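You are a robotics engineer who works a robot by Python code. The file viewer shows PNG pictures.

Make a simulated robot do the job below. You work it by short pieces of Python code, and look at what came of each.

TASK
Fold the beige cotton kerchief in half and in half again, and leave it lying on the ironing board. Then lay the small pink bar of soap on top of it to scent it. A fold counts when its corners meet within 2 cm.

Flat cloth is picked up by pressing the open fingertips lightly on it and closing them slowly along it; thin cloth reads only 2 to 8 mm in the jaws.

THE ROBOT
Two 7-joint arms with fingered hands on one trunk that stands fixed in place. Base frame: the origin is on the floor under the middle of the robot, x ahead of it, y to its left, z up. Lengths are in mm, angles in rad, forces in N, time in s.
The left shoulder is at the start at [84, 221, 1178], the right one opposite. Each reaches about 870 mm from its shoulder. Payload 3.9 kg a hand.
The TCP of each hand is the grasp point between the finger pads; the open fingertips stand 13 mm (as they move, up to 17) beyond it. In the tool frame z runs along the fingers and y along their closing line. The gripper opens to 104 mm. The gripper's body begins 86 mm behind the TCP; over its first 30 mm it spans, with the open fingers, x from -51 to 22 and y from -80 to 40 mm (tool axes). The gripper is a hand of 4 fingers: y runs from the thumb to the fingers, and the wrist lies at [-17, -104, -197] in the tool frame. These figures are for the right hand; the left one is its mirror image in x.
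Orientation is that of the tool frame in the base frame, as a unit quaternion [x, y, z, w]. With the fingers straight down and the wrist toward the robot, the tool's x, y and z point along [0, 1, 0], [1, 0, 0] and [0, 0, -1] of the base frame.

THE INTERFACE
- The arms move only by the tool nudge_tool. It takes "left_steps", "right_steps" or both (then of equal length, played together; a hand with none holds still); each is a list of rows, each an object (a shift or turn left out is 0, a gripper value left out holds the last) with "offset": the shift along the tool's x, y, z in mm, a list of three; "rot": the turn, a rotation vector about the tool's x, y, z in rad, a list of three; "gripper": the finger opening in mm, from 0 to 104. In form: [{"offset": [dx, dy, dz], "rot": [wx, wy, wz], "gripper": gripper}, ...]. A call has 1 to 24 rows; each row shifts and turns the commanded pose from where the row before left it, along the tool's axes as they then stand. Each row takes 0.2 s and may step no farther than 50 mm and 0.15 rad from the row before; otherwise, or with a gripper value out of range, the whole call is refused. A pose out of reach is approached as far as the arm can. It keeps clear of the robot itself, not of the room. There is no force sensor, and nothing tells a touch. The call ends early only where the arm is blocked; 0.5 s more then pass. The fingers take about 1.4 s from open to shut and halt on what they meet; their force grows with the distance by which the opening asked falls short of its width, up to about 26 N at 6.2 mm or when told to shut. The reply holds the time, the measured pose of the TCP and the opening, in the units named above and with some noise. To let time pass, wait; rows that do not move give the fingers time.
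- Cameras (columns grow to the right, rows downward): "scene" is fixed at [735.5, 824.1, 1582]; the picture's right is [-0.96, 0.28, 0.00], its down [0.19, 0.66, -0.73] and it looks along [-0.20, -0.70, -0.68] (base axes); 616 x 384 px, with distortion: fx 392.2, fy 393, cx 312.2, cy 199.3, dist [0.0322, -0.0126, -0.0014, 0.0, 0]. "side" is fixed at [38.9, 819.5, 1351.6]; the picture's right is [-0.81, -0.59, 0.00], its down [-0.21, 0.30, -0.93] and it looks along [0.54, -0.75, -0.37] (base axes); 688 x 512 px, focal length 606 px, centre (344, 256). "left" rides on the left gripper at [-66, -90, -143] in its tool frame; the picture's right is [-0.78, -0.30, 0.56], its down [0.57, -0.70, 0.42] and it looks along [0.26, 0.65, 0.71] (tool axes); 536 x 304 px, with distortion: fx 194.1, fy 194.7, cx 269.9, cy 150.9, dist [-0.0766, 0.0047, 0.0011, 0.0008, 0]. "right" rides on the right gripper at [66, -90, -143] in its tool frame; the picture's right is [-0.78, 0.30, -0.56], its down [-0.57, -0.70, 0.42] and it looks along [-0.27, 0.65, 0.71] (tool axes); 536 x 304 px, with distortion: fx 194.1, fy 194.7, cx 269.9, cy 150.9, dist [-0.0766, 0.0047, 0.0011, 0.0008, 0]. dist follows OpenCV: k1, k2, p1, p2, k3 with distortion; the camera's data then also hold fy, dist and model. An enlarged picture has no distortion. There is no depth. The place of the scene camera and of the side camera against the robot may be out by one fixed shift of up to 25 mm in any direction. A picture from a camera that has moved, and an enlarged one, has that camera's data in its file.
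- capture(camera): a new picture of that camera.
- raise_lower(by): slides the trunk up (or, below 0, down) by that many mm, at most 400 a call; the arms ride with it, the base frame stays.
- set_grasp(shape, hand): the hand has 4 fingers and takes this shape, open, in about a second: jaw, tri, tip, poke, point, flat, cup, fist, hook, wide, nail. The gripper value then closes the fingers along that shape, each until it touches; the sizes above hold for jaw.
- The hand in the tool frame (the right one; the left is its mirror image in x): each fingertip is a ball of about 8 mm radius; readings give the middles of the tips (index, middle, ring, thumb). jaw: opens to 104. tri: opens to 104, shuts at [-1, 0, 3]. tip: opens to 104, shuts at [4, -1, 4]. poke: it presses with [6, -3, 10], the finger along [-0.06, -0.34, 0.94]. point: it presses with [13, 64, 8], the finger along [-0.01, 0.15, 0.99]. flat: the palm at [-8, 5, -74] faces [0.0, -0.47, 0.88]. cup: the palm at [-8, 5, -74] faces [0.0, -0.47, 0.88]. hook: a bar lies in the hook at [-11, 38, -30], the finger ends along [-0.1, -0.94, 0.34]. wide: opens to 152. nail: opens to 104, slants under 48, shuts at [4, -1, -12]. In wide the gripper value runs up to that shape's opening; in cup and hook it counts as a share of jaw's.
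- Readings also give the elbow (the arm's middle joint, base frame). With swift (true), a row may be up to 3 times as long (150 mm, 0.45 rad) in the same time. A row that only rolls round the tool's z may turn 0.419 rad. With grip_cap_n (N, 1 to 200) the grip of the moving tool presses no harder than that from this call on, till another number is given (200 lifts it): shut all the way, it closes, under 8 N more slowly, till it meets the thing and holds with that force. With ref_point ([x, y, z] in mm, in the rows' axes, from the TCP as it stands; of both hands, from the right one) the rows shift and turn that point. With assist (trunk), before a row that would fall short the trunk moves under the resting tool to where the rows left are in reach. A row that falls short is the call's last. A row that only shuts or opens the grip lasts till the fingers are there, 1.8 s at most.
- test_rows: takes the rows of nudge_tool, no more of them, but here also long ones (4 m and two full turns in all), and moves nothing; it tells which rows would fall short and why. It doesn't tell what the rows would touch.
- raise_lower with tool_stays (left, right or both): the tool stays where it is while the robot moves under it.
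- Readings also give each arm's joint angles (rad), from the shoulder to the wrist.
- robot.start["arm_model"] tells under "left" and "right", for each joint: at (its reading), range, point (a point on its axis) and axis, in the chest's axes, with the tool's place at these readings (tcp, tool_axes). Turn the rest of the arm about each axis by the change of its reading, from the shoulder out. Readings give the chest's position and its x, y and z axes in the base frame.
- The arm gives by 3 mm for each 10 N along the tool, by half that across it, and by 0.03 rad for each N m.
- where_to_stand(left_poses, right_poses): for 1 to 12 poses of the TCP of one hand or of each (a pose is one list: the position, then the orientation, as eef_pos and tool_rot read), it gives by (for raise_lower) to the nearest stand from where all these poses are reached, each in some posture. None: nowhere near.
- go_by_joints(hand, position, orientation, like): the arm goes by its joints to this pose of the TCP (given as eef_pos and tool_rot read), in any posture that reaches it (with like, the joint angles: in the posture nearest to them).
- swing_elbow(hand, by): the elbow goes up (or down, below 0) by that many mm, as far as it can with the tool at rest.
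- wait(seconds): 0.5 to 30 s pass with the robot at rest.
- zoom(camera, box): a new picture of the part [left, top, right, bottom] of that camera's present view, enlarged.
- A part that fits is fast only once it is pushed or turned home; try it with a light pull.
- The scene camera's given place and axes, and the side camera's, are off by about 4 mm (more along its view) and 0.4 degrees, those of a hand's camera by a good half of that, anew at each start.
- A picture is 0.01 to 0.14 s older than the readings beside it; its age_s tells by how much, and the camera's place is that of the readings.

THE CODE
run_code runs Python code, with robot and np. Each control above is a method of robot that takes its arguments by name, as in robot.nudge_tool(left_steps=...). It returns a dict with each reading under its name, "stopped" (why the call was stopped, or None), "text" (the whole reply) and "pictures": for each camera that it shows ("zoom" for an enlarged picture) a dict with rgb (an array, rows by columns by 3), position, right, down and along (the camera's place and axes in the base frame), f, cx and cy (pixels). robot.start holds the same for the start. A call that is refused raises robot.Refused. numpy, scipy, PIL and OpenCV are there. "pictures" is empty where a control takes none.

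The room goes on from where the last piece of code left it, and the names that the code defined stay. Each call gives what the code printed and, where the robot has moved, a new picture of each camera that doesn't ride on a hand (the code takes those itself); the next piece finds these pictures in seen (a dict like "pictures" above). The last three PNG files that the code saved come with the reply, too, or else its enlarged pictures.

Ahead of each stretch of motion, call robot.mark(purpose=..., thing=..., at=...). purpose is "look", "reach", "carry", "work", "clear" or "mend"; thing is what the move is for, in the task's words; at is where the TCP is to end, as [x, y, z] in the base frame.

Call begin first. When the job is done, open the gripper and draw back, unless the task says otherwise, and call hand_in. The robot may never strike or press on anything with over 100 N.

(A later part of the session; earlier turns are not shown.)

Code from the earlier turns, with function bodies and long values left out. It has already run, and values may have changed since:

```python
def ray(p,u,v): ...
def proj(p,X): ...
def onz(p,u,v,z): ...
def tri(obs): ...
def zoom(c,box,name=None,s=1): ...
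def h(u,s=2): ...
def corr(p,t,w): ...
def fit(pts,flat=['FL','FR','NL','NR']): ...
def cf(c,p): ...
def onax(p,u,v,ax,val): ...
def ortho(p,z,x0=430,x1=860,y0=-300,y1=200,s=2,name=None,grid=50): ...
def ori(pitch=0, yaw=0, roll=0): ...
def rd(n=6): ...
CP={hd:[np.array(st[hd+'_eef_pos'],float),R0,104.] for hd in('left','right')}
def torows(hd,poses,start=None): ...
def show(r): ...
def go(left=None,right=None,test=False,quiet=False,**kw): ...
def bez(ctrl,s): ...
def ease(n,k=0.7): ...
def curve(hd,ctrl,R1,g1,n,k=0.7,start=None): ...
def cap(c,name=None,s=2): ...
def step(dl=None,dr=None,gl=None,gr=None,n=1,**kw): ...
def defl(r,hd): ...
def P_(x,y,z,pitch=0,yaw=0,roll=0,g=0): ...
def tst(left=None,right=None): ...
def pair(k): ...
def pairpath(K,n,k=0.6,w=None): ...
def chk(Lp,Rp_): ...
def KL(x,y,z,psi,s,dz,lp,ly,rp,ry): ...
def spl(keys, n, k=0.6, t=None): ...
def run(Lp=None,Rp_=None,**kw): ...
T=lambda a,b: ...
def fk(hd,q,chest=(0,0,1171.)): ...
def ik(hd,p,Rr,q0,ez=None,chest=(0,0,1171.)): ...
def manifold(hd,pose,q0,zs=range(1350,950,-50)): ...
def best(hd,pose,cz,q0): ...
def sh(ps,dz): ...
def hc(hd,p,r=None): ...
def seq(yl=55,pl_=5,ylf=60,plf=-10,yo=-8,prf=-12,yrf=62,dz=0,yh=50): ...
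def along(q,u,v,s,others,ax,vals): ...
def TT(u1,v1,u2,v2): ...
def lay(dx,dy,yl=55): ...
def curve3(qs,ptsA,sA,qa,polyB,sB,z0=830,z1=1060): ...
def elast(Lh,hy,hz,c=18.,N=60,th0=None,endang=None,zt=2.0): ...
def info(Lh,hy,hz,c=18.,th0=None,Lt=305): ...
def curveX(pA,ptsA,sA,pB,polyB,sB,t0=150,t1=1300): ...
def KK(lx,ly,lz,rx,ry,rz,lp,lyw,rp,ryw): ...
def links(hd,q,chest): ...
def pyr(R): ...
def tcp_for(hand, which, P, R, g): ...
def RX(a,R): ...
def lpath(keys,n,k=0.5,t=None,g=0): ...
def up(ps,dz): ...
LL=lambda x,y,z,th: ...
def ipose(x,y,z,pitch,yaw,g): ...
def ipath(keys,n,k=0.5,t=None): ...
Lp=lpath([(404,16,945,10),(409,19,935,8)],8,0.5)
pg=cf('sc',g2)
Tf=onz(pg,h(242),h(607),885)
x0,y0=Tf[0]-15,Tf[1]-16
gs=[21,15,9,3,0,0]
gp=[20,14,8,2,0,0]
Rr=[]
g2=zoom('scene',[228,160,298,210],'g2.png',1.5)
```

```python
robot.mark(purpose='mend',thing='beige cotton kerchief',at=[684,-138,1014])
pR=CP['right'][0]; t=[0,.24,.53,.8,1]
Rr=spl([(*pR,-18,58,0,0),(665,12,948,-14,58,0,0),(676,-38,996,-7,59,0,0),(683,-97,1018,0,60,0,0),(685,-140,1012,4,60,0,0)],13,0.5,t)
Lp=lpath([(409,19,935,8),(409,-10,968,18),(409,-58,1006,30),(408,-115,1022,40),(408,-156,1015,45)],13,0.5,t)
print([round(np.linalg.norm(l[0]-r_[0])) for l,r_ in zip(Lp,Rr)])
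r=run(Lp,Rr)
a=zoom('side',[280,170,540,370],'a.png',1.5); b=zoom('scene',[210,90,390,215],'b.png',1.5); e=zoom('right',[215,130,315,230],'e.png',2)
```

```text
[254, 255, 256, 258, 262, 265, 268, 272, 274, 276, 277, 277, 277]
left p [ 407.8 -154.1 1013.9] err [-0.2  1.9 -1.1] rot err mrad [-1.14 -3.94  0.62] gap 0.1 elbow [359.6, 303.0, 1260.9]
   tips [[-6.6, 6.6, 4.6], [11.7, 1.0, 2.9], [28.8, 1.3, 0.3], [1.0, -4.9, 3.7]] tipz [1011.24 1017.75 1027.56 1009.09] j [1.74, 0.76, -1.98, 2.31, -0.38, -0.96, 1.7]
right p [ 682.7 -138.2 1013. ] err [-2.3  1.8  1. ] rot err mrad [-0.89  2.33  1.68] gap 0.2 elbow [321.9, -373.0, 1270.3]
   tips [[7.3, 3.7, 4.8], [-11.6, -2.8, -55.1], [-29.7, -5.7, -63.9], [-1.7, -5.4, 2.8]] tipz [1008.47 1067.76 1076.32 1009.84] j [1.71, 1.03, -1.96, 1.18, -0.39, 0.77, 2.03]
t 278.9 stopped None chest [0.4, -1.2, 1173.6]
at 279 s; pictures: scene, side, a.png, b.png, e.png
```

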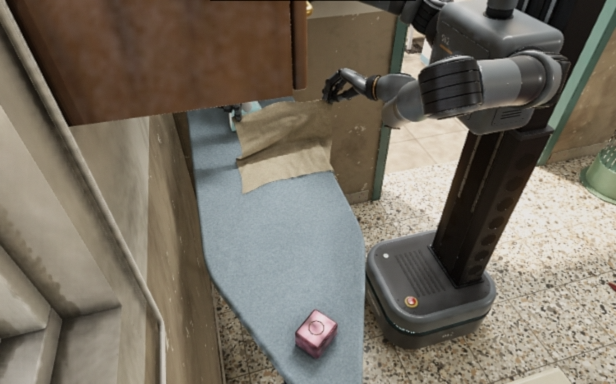

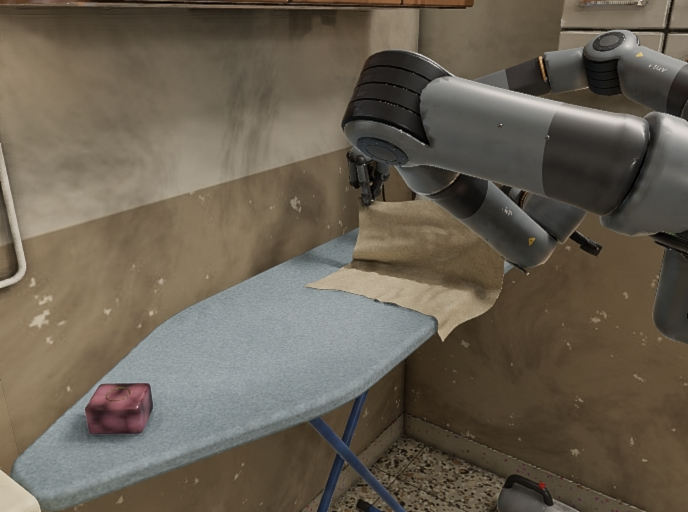

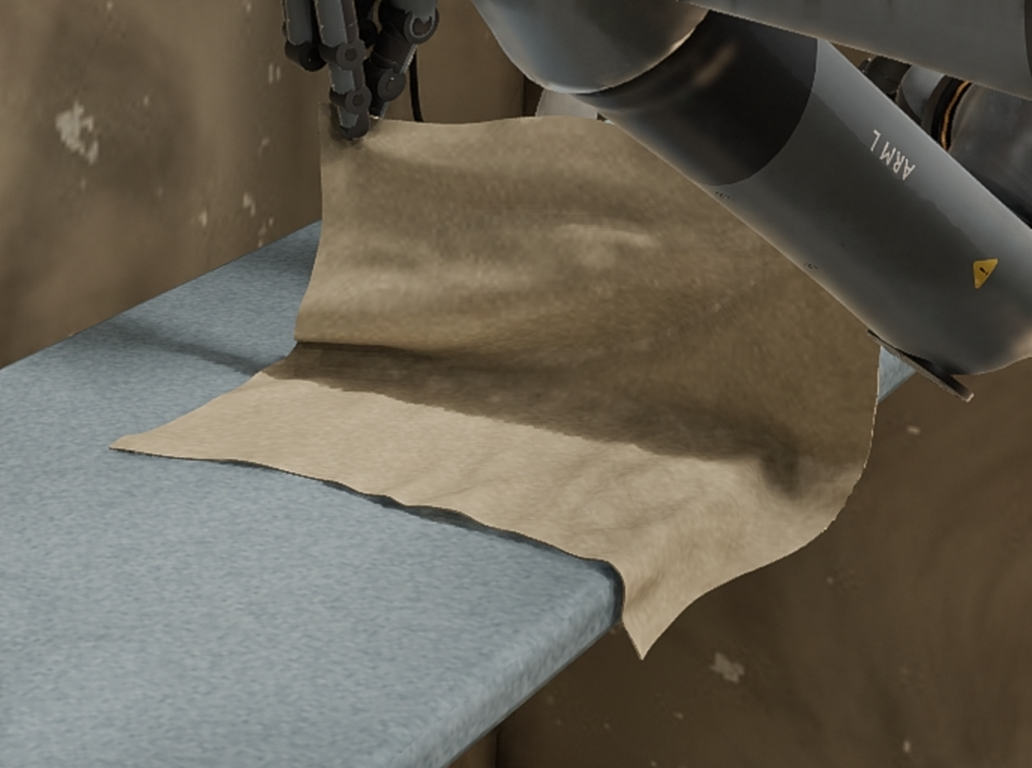

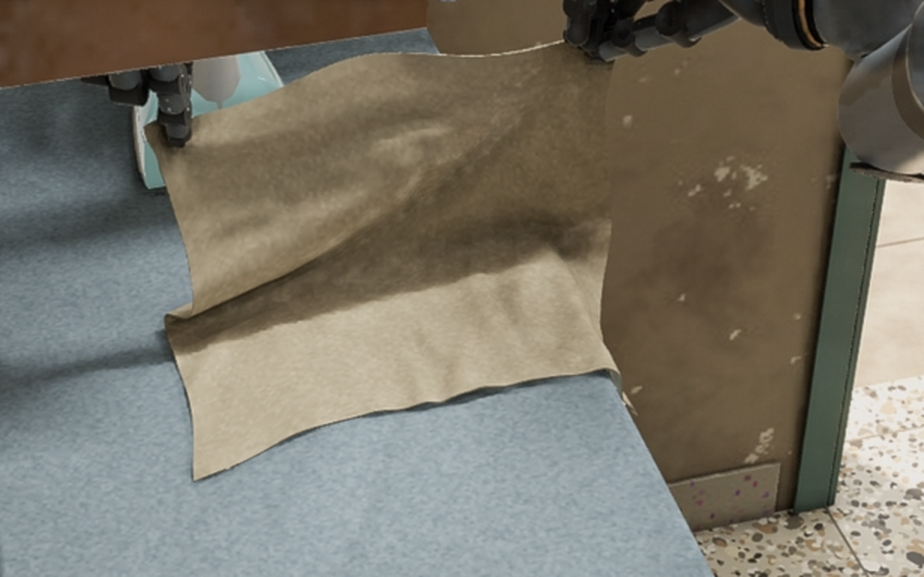

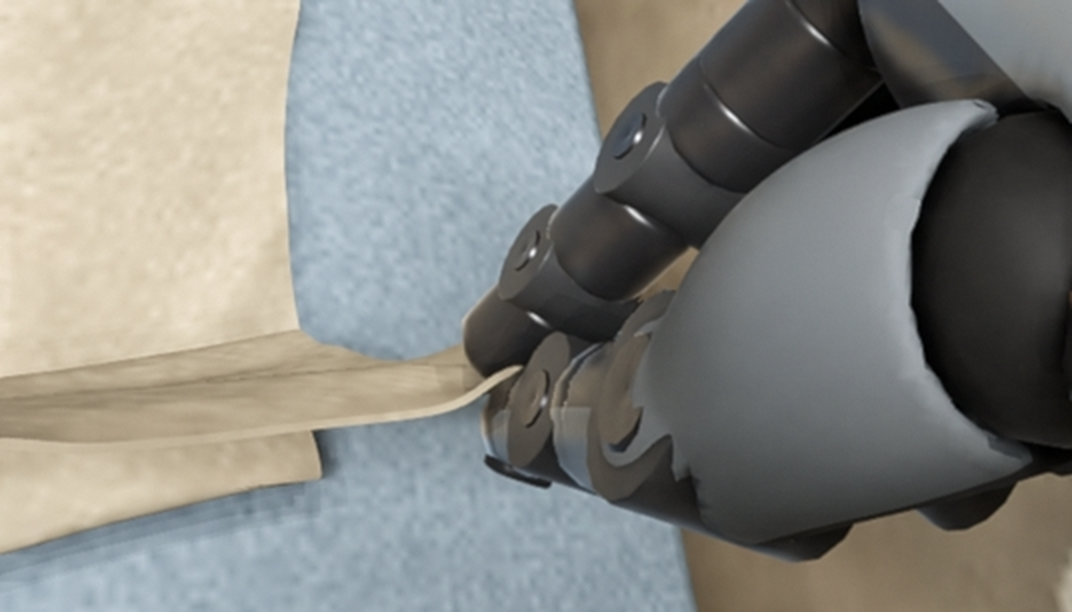

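```python
pa=cf('sd',a); ps=cf('sc',b)
print('Bf',TT(110,448,194,481),'Bn',TT(642,658,638,418),'Tf',TT(319,102,144,127))
fe_s=[(110,448),(160,430),(210,402),(262,372),(290,355),(297,342),(296,325),(308,295),(320,240),(323,190),(320,140),(319,102)]
fe_c=[(194,481),(193,435),(187,395),(175,355),(165,325),(167,314),(192,305),(190,265),(180,225),(168,185),(155,150),(144,127)]
E=curve3(ps,fe_c,1.5,pa,fe_s,1.5); s_=np.r_[0,np.cumsum(np.linalg.norm(np.diff(E[:,:3],axis=0),axis=1))]
print(np.c_[E,s_].round(1))
print('bottom edge',[onz(ps,h(u,1.5),h(v,1.5),883).round(0)[:2].tolist() for u,v in [(240,463),(290,437),(360,415),(440,402),(520,383),(600,369)]])
c=cap('right','c.png'); d=zoom('side',[325,190,395,285],'d.png',1.5)
```

```text
Bf (array([709.64,  33.96, 882.1 ]), [0.5, 0.5]) Bn (array([433.87,  12.36, 846.97]), [1.3, 1.3]) Tf (array([ 697.25, -123.51, 1019.52]), [1.2, 1.2])
[[ 709.7   34.1  881.7    2.     0. ]
 [ 704.1   -5.9  881.7    0.4   40.4]
 [ 702.   -40.5  884.     0.3   75.2]
 [ 703.2  -80.5  884.3    0.1  115.2]
 [ 704.8 -111.   885.3    0.2  145.7]
 [ 702.4 -113.4  891.5    0.2  152.9]
 [ 687.8  -91.3  911.3    0.2  185.9]
 [ 684.8 -100.5  934.     0.2  210.6]
 [ 686.4 -110.9  956.4    0.4  235.3]
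 [ 689.4 -117.3  981.     0.4  261. ]
 [ 693.6 -120.6 1003.7    0.3  284.3]
 [ 697.5 -125.6 1016.9    0.5  298.9]]
bottom edge [[682.0, 28.0], [650.0, 13.0], [607.0, 5.0], [558.0, 7.0], [508.0, 3.0], [457.0, 4.0]]
at 279 s; pictures: c.png, d.png
```

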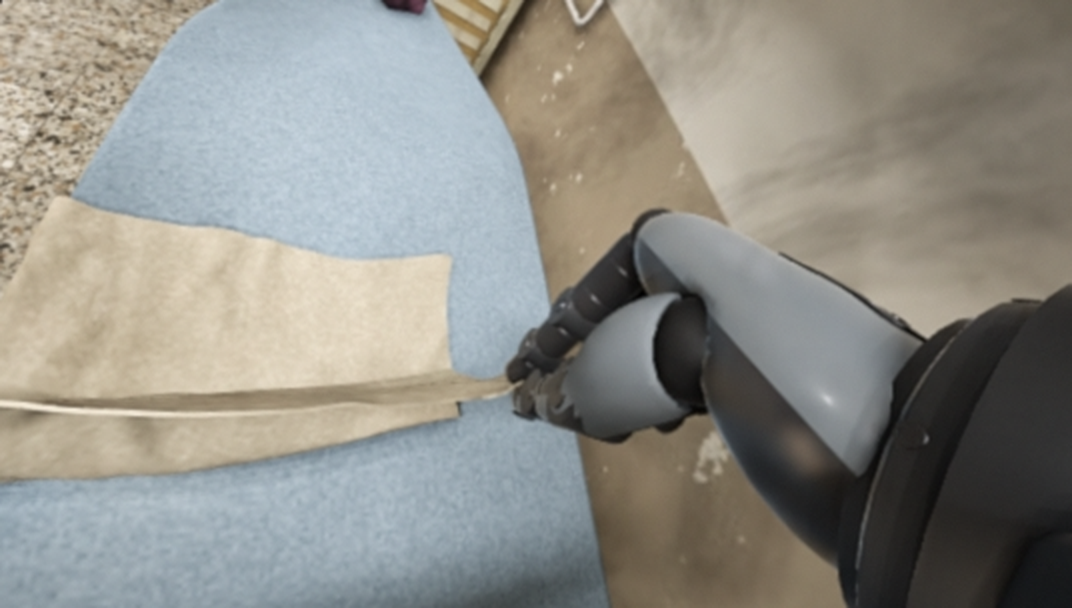

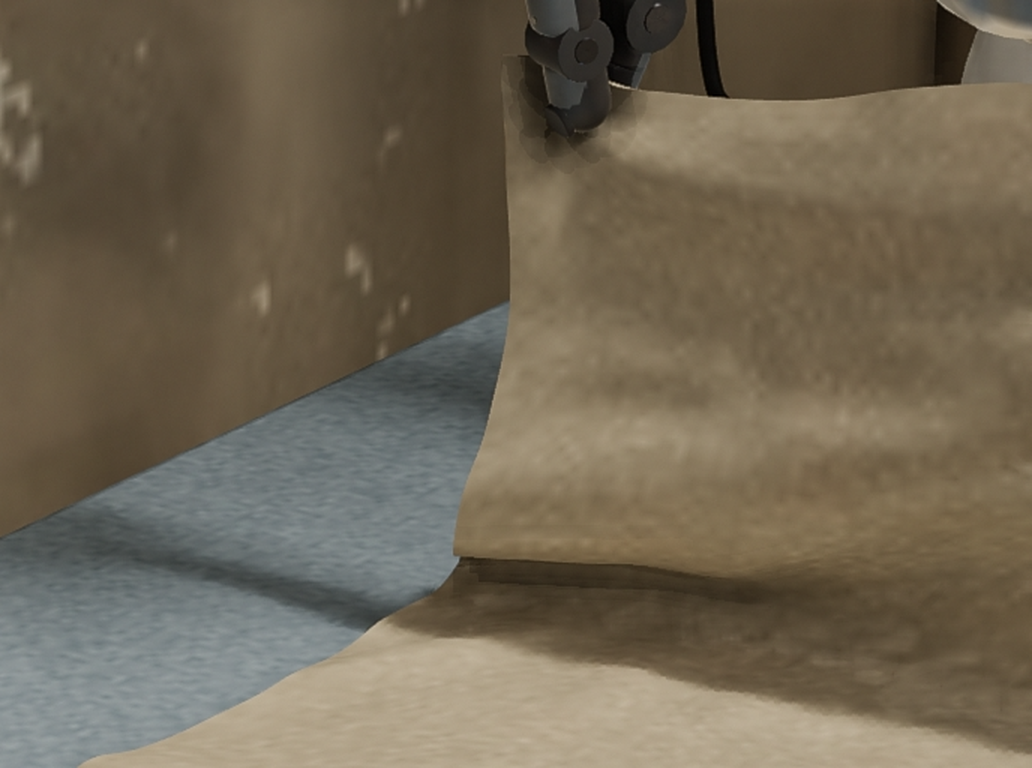

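```python
robot.mark(purpose='mend',thing='beige cotton kerchief',at=[689,-210,985])
t=[0,.5,1]
Rr=spl([(685,-140,1012,4,60,0,0),(688,-178,1008,12,60,0,0),(690,-211,985,20,60,0,0)],6,0.5,t)
Lp=lpath([(408,-156,1015,45),(410,-188,1010,50),(412,-218,992,55)],6,0.5,t)
r=run(Lp,Rr)
a=zoom('side',[280,170,540,370],'a.png',1.5); b=zoom('scene',[210,90,390,215],'b.png',1.5); e=cap('right','e.png')
```

```text
left p [ 413.7 -217.4  990.7] err [ 1.7  0.6 -1.3] rot err mrad [ 0.86  0.19 -1.06] gap 0.1 elbow [370.8, 212.5, 1273.6]
   tips [[-6.6, 6.6, 4.6], [11.7, 1.0, 2.9], [28.8, 1.3, 0.3], [1.0, -4.9, 3.7]] tipz [ 986.33  995.06 1006.15  986.52] j [1.86, 0.48, -1.93, 2.14, -0.03, -0.96, 1.56]
right p [ 689.1 -208.3  985.1] err [-0.9  2.7  0.1] rot err mrad [-2.26 -1.87  1.65] gap 0.2 elbow [288.4, -428.9, 1211.7]
   tips [[7.2, 3.8, 4.2], [-11.6, -2.8, -55.1], [-29.7, -5.7, -63.9], [-1.7, -5.4, 2.8]] tipz [ 982.43 1035.97 1043.31  980.63] j [1.36, 1.19, -1.7, 1.21, -0.14, 0.75, 1.59]
t 281.1 stopped None chest [0.4, -0.7, 1177.4]
at 281 s; pictures: scene, side, a.png, b.png, e.png
```

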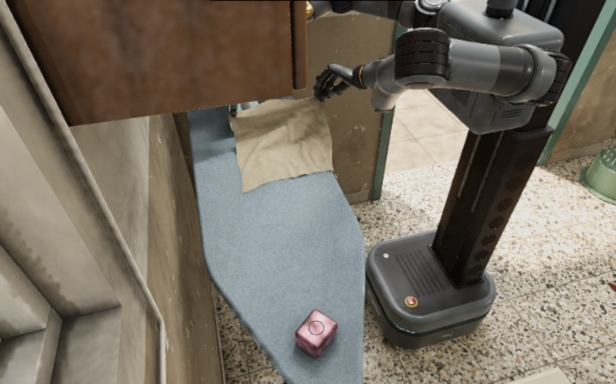

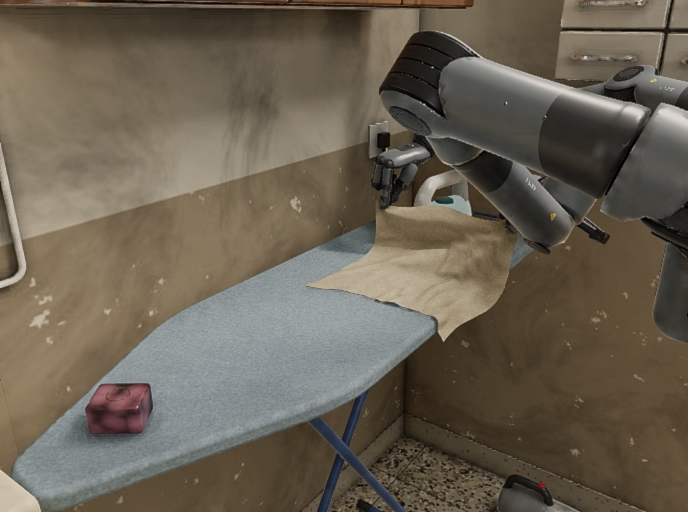

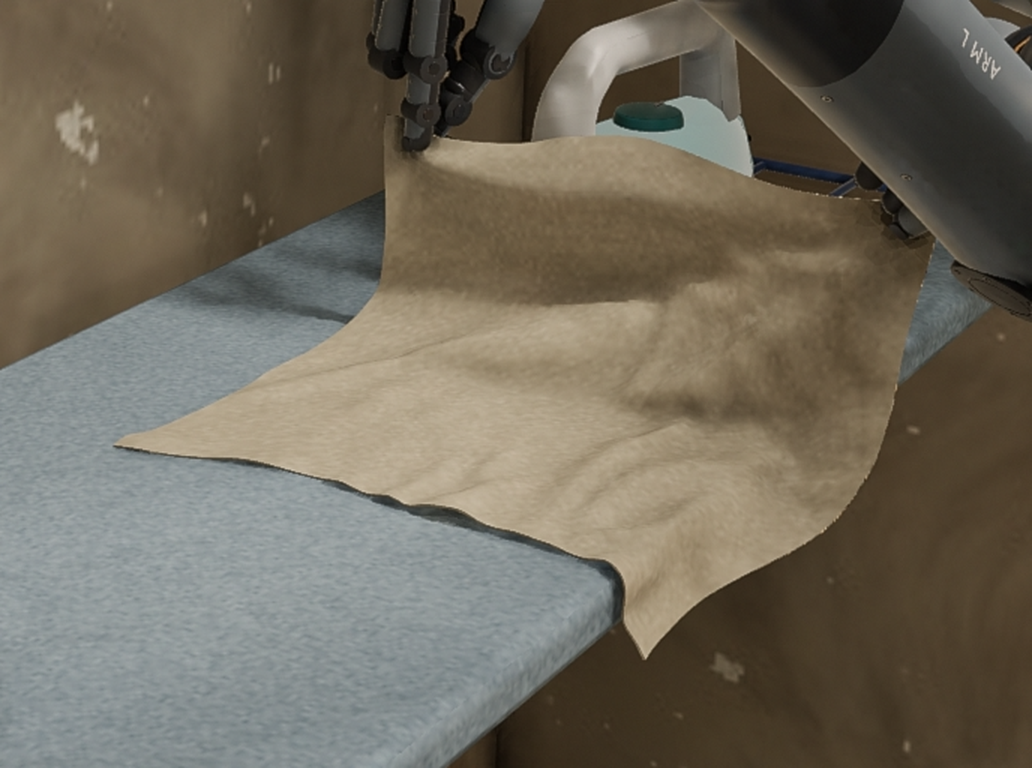

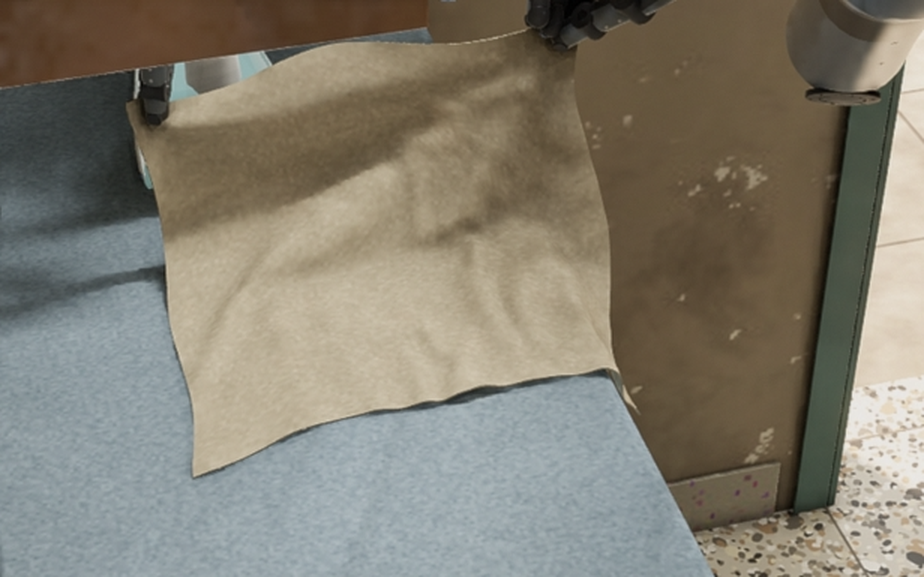

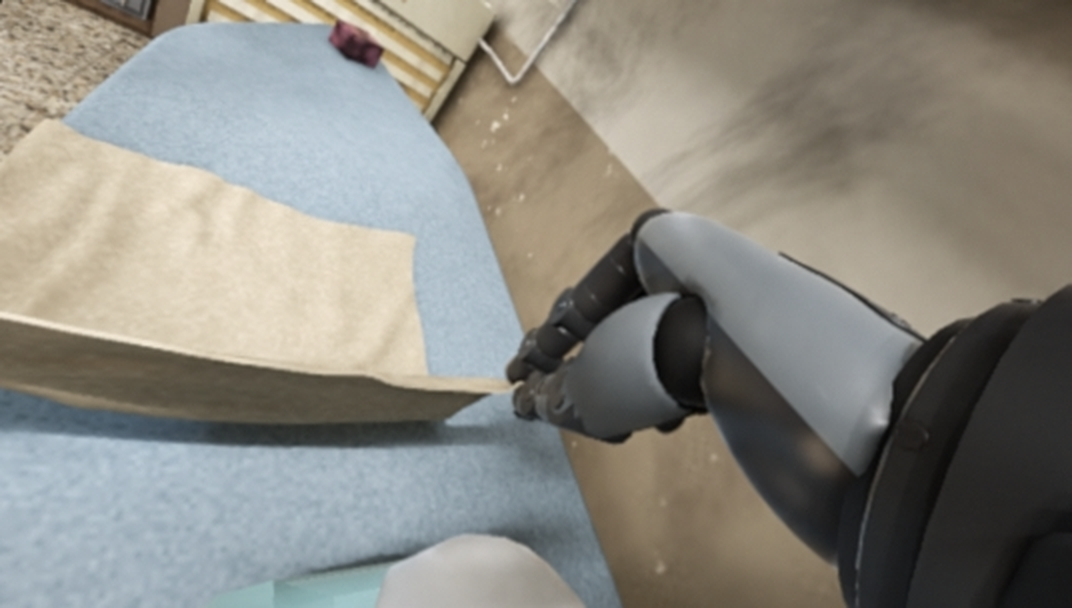

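```python
pa=cf('sd',a); ps=cf('sc',b)
Bf=TT(113,446,193,477)[0]; Bn=TT(643,659,638,415)[0]; Tfh=TT(386,115,125,103)[0]
print(Bf,Bn,Tfh)
fe_s=[(113,446),(160,428),(215,402),(265,373),(310,348),(350,322),(375,295),(384,260),(386,200),(385,150),(386,115)]
fe_c=[(193,477),(194,435),(188,392),(175,345),(168,305),(165,265),(163,225),(155,185),(140,140),(125,103)]
E=curve3(ps,fe_c,1.5,pa,fe_s,1.5); s_=np.r_[0,np.cumsum(np.linalg.norm(np.diff(E[:,:3],axis=0),axis=1))]
print(np.c_[E,s_].round(1))
ne_s=[(643,659),(665,630),(695,600),(740,577),(790,553),(830,528),(860,490),(882,440),(897,385),(910,325),(922,280),(934,240)]
ne_c=[(638,415),(622,380),(611,340),(609,295),(610,250),(603,205),(590,155),(578,115),(574,80),(578,48)]
E=curve3(ps,ne_c,1.5,pa,ne_s,1.5); s_=np.r_[0,np.cumsum(np.linalg.norm(np.diff(E[:,:3],axis=0),axis=1))]
print(np.c_[E,s_].round(1))
```

```text
[709.76  31.23 882.41] [433.48  11.   846.92] [ 702.59 -195.37  995.06]
[[ 709.8   31.3  882.3    0.7    0. ]
 [ 703.6   -4.5  882.6    0.5   36.4]
 [ 700.9  -44.   883.3    0.3   76. ]
 [ 701.7  -90.8  884.     0.2  122.8]
 [ 700.  -129.8  886.3    0.   161.9]
 [ 696.2 -162.5  893.8    0.2  195.7]
 [ 692.6 -178.2  913.6    0.4  221.1]
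 [ 693.4 -182.8  940.9    0.3  248.8]
 [ 697.8 -188.8  970.8    0.3  279.7]
 [ 702.8 -196.3  993.5    0.4  304.1]]
[[ 433.6   11.3  846.8    1.6    0. ]
 [ 434.2  -18.4  851.7    0.4   30.1]
 [ 429.3  -55.7  854.7    0.3   67.8]
 [ 416.4  -98.8  857.3    0.3  112.9]
 [ 404.9 -132.3  868.5    0.1  150.1]
 [ 401.8 -158.6  886.9    0.4  182.3]
 [ 403.8 -183.2  911.6    0.5  217.2]
 [ 407.1 -201.1  932.7    0.6  245.1]
 [ 407.2 -211.   953.7    0.4  268.3]
 [ 404.2 -213.3  975.8    0.2  290.7]]
at 281 s; pictures: none, as the robot has not moved
```

```python
robot.mark(purpose='work',thing='beige cotton kerchief',at=[682,-16,936])
t=[0,.21,.42,.61,.87,1]
Rr=spl([(690,-211,985,20,60,0,0),(687,-165,1005,11,60,0,0),(685,-118,999,3,60,0,0),(684,-80,977,-3,59,0,0),(683.5,-40,942,-10,58,0,0),(683.5,-19,935,-13,58,0,0)],16,0.3,t)
Lp=lpath([(412,-218,992,55),(410,-174,1012,49),(408,-128,1008,43),(407,-90,988,37),(406,-52,955,26),(406,-30,944,18)],16,0.3,t)
r=run(Lp,Rr)
e=cap('right','e.png'); f=zoom('left',[270,170,400,290],'f.png',2); g=zoom('scene',[235,130,345,195],'g.png',2)
```

```text
left p [405.7 -28.2 943. ] err [-0.3  1.8 -1. ] rot err mrad [ 3.04 -2.65  5.8 ] gap 0.1 elbow [300.5, 416.2, 1171.3]
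   tips [[-6.6, 6.6, 4.6], [11.7, 1.0, 2.9], [28.8, 1.3, 0.3], [1.0, -4.9, 3.7]] tipz [945.13 944.85 949.8  937.25] j [1.28, 1.08, -2.11, 2.14, -1.45, -1.08, 2.41]
right p [681.6 -15.6 937.8] err [-1.9  3.4  2.8] rot err mrad [-3.29 -2.05 -4.34] gap 0.2 elbow [377.6, -237.3, 1245.8]
   tips [[7.2, 3.8, 4.2], [-11.6, -2.8, -55.1], [-29.7, -5.7, -63.9], [-1.7, -5.4, 2.8]] tipz [ 932.82  992.14 1001.43  936.3 ] j [1.76, 0.5, -2.18, 0.83, -0.44, 0.85, 2.36]
t 284.9 stopped None chest [-1.1, 0.2, 1175.8]
at 285 s; pictures: scene, side, e.png, f.png, g.png
```

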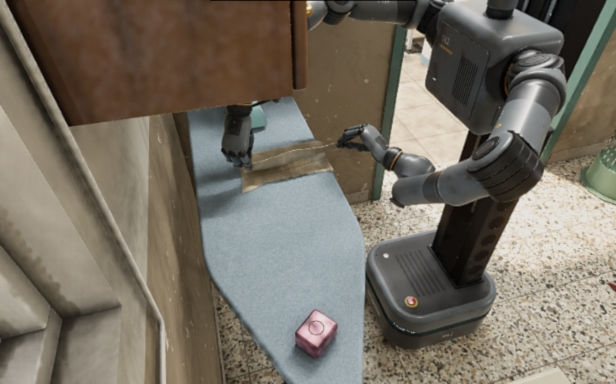

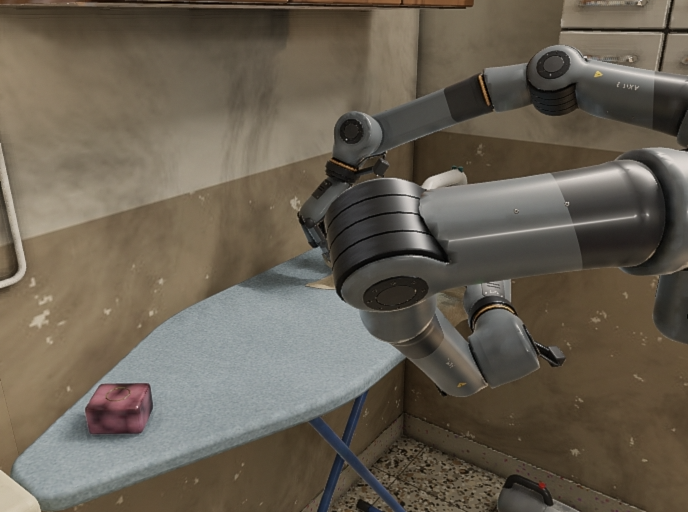

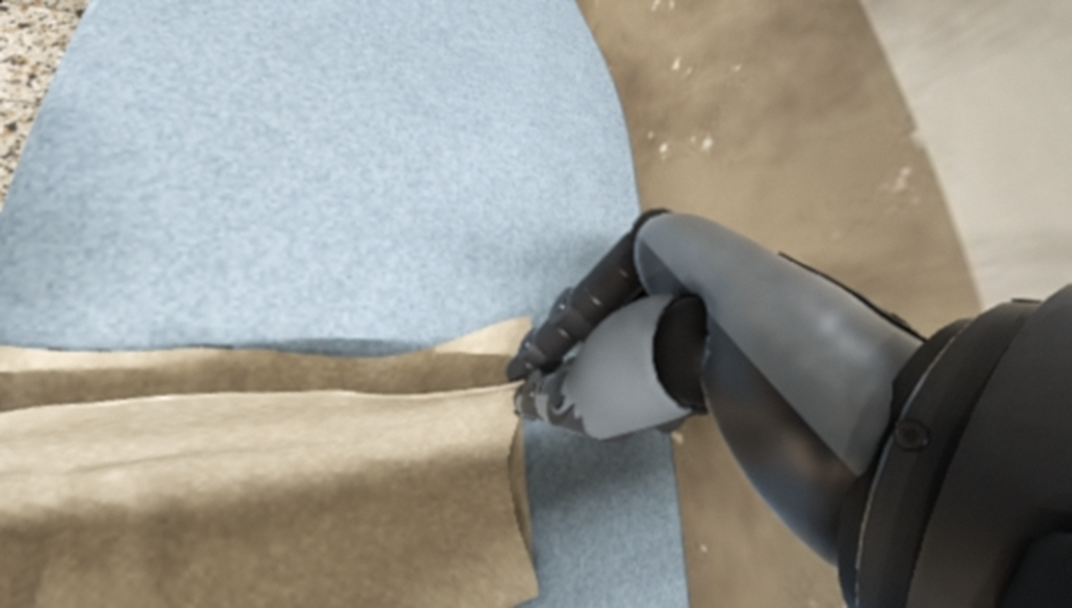

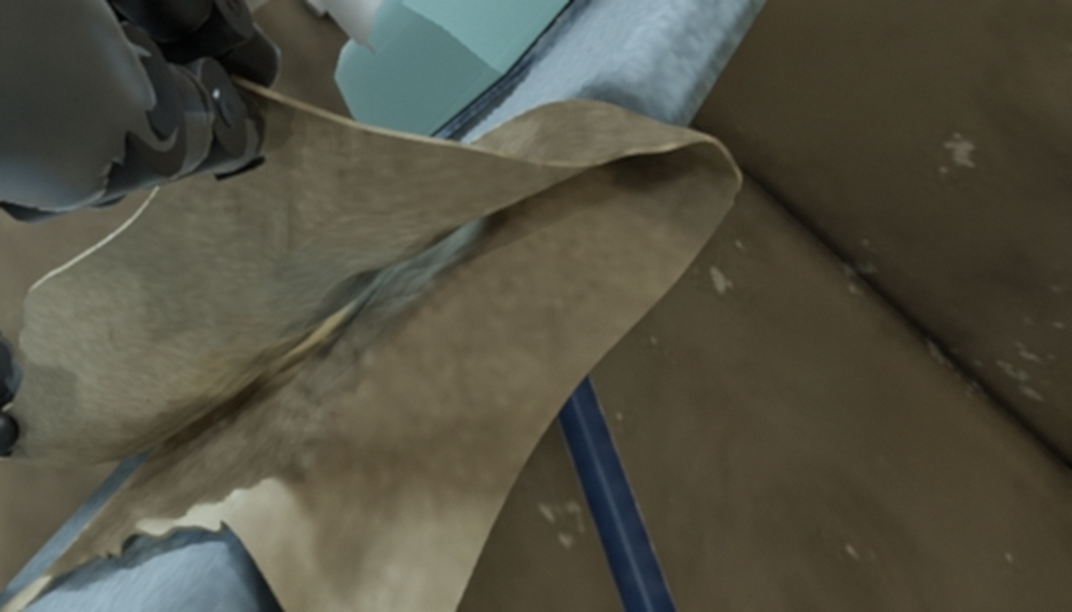

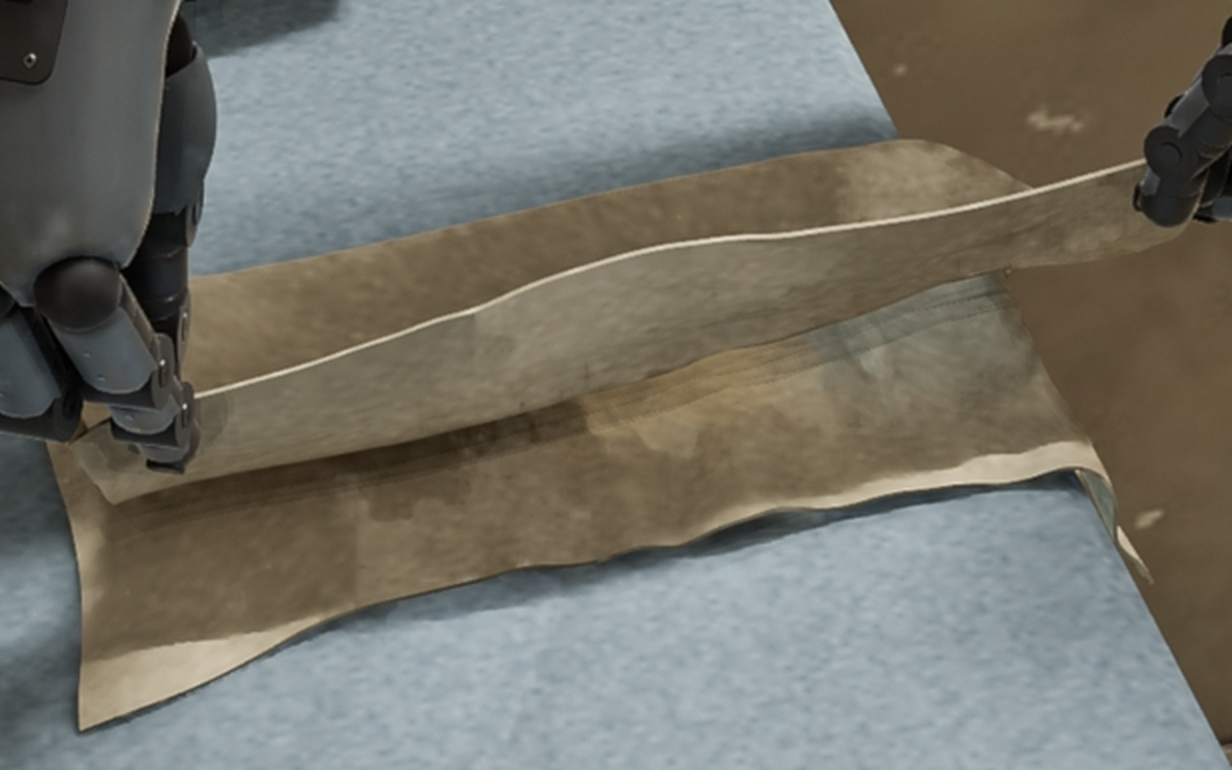

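```python
pg=cf('sc',g); pf=hc('left',f); pe=hc('right',e)
print('Bf',onz(pg,h(79),h(731),882.3),onz(pe,h(531),h(317),882.3))
print('far fold end',[onz(pe,h(538),h(596),z).round(1) for z in (886,890,894)],onz(pe,h(510),h(607),890).round(1))
print('fold',[onz(pg,h(u),h(v),895).round(0)[:2].tolist() for u,v in [(195,276),(300,259),(400,236),(550,203),(700,172),(880,142)]])
for x in (405,410,415,420): print(x,onax(pf,h(742),h(178),0,x).round(0),onax(pf,h(715),h(140),0,x).round(0))
a=zoom('right',[215,185,295,304],'a.png',2); c=zoom('scene',[228,135,278,195],'c.png',1.5); d=zoom('left',[190,240,290,304],'d.png',2)
```

```text
Bf [709.9   32.27 882.3 ] [709.03  29.44 882.3 ]
far fold end [array([ 701.3, -126.4,  886. ]), array([ 699.3, -124.4,  890. ]), array([ 697.3, -122.5,  894. ])] [ 683.  -125.5  890. ]
fold [[654.0, -121.0], [626.0, -121.0], [599.0, -123.0], [558.0, -127.0], [516.0, -129.0], [465.0, -129.0]]
405 [ 405. -117.  852.] [ 405. -121.  861.]
410 [ 410. -123.  850.] [ 410. -127.  859.]
415 [ 415. -129.  848.] [ 415. -133.  857.]
420 [ 420. -135.  845.] [ 420. -139.  855.]
at 285 s; pictures: a.png, c.png, d.png
```

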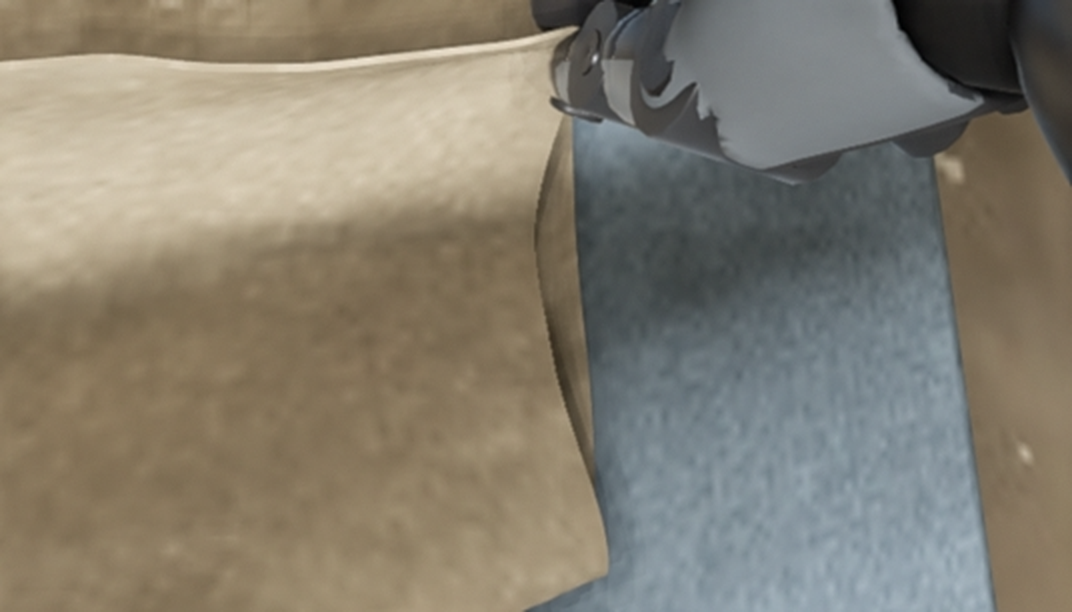

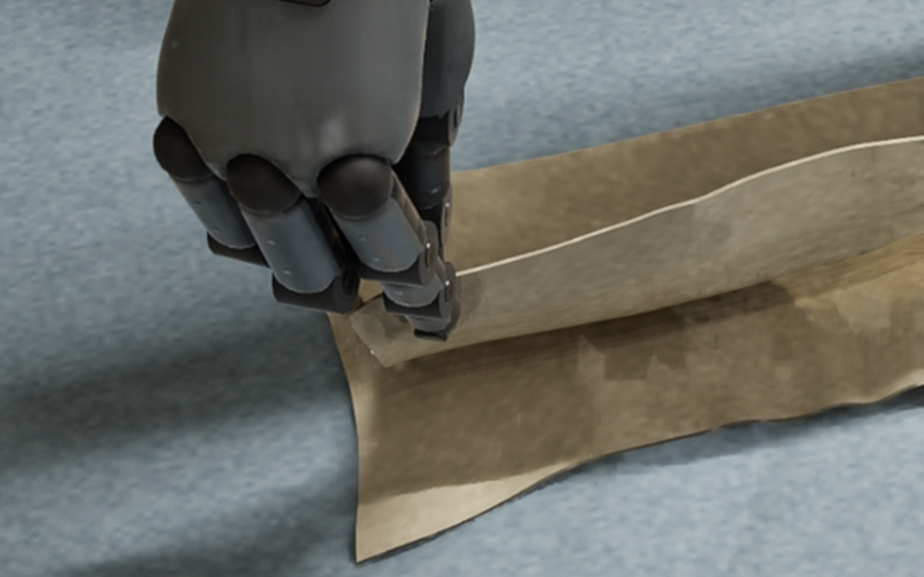

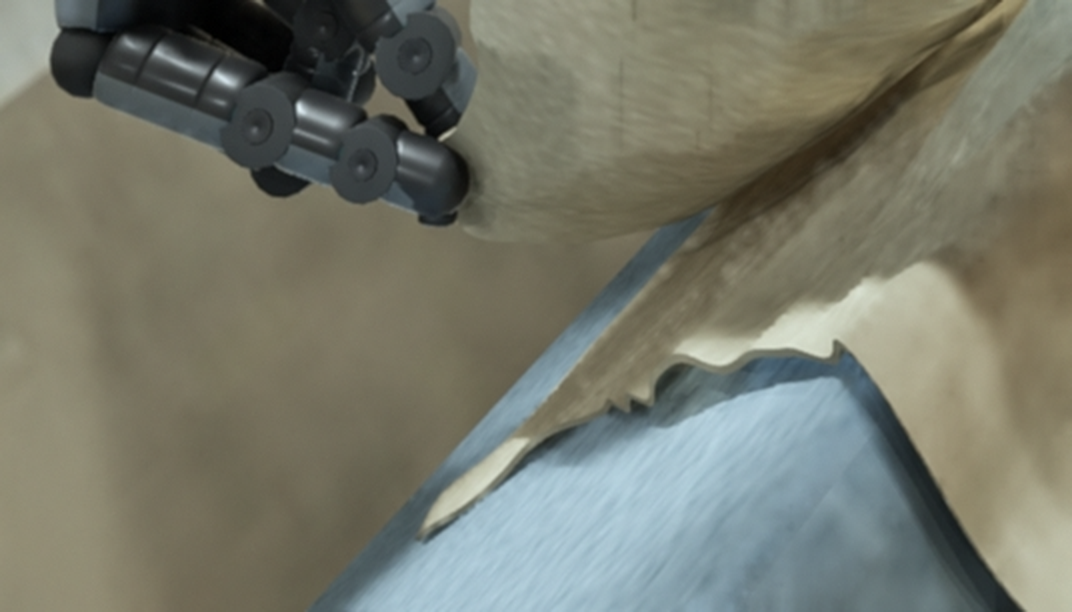

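```python
robot.mark(purpose='work',thing='beige cotton kerchief',at=[688,-3,901])
t=[0,.5,1]
Rr=spl([(683.5,-19,935,-13,58,0,0),(686,-11.5,917,-16,58,0,0),(689.5,-6.5,900,-18,58,0,0)],6,0.5,t)
Lp=lpath([(406,-30,944,18),(406.5,-4,922,9),(408,12,893,0)],6,0.5,t)
r=run(Lp,Rr)
e=cap('right','e.png'); f=zoom('left',[270,170,400,290],'f.png',2); g=zoom('scene',[235,130,355,205],'g.png',2)
```

```text
left p [408.9  13.  893.1] err [0.9 1.  0.1] rot err mrad [-2.51  0.68 -2.01] gap 0.1 elbow [295.6, 404.9, 1105.8]
   tips [[-6.6, 6.6, 4.6], [11.7, 1.0, 2.9], [28.8, 1.3, 0.3], [2.2, -4.9, 3.3]] tipz [898.31 893.29 894.22 887.51] j [1.06, 0.95, -2.1, 1.81, -1.69, -1.42, 2.78]
right p [687.4  -2.3 901.5] err [-2.1  4.2  1.5] rot err mrad [-1.36  0.22  0.32] gap 0.2 elbow [380.6, -193.4, 1197.6]
   tips [[7.2, 3.8, 4.2], [-11.6, -2.8, -55.1], [-29.7, -5.7, -63.9], [-1.7, -5.4, 2.8]] tipz [896.32 954.76 964.03 900.51] j [1.66, 0.3, -2.23, 0.53, -0.4, 0.98, 2.35]
t 286.5 stopped None chest [0.6, 1.0, 1177.3]
at 287 s; pictures: scene, side, e.png, f.png, g.png
```

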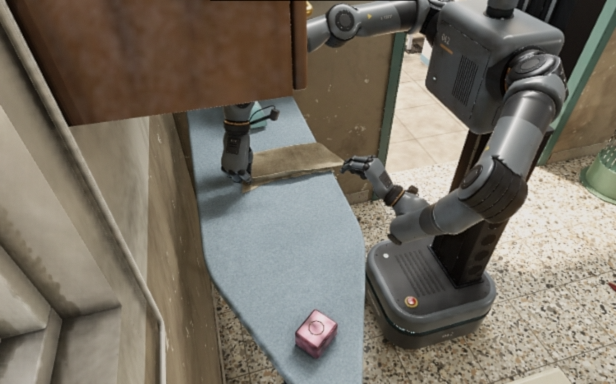

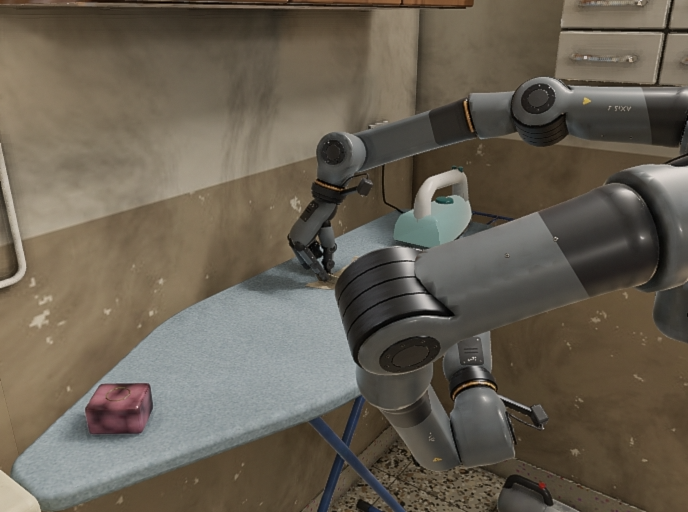

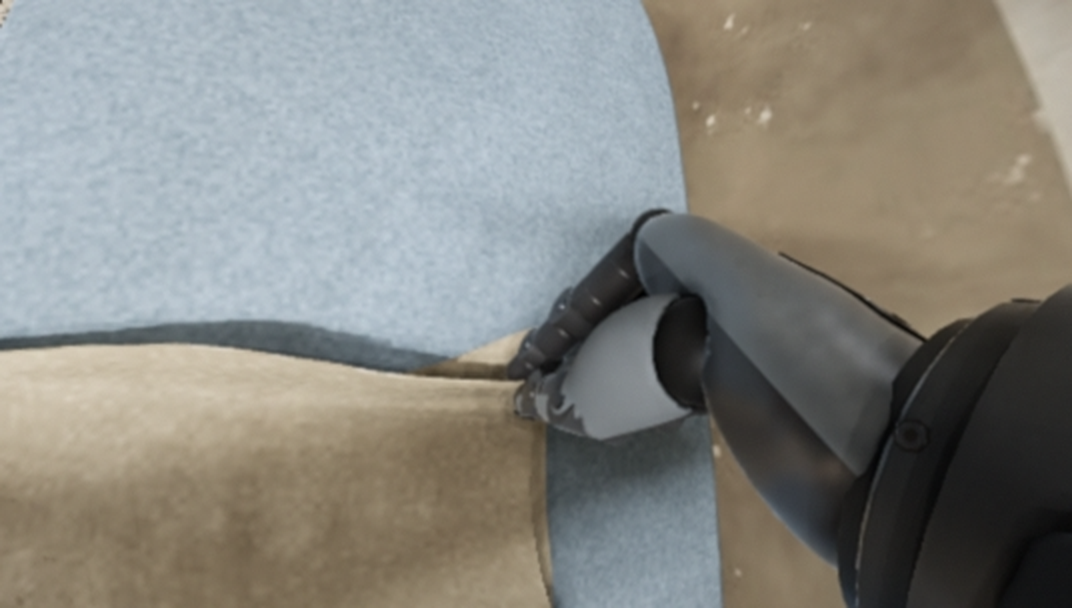

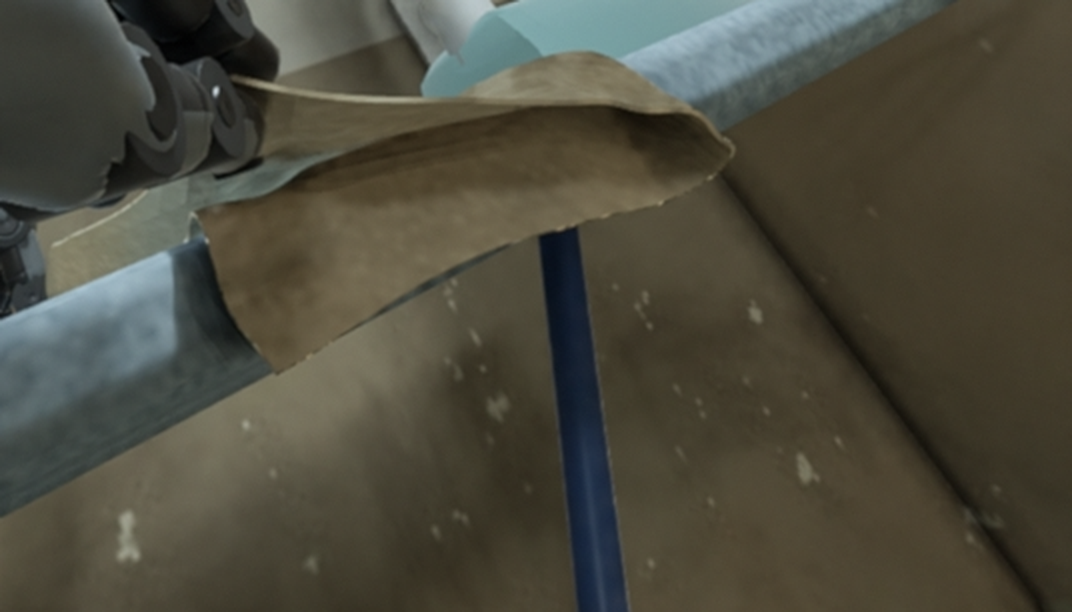

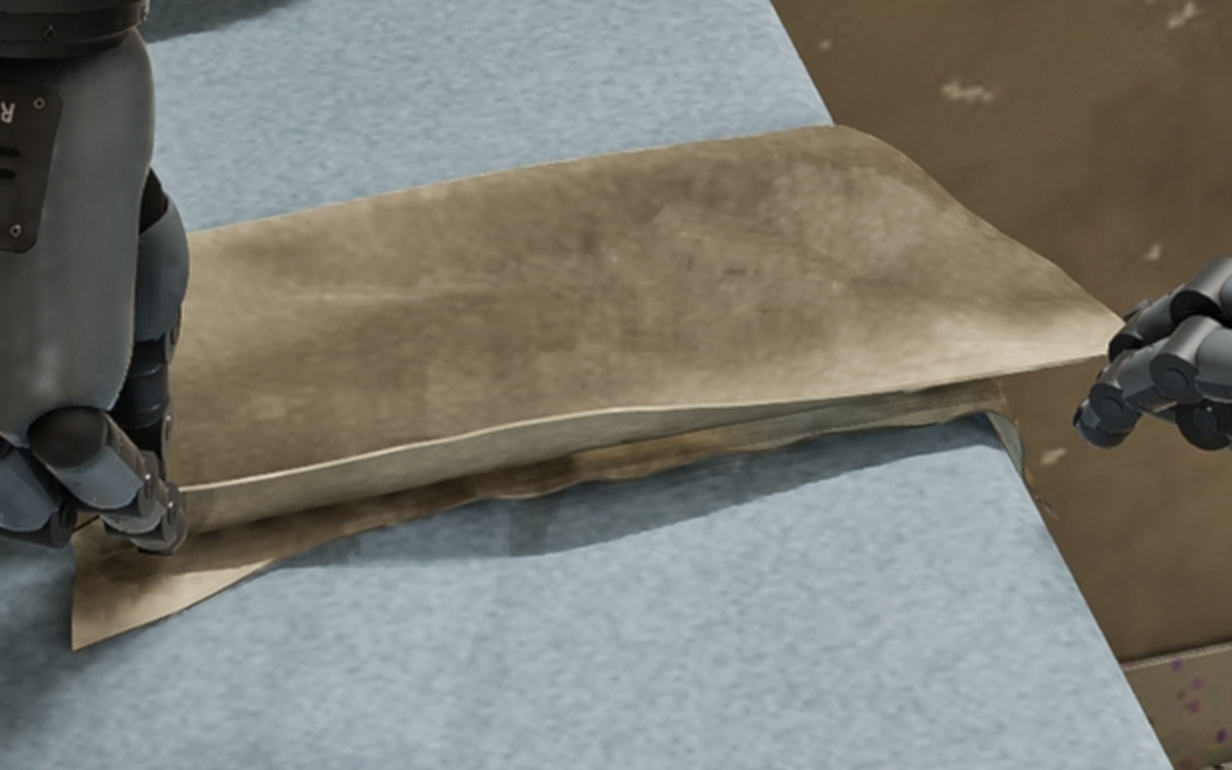

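```python
print(CP)
a=zoom('scene',[235,130,355,205],'a.png',2)
b=zoom('right',[215,130,315,230],'b.png',2)
c=cap('right','c.png')
```

```text
{'left': [array([408.,  12., 893.]), Rotation.from_matrix(array([[ 0.77,  0.17,  0.62],
                            [ 0.64, -0.2 , -0.74],
                            [ 0.  ,  0.97, -0.26]])), 0], 'right': [array([689.5,  -6.5, 900. ]), Rotation.from_matrix(array([[-0.85,  0.5 , -0.16],
                            [ 0.53,  0.81, -0.26],
                            [ 0.  , -0.31, -0.95]])), 0]}
at 287 s; pictures: a.png, b.png, c.png
```

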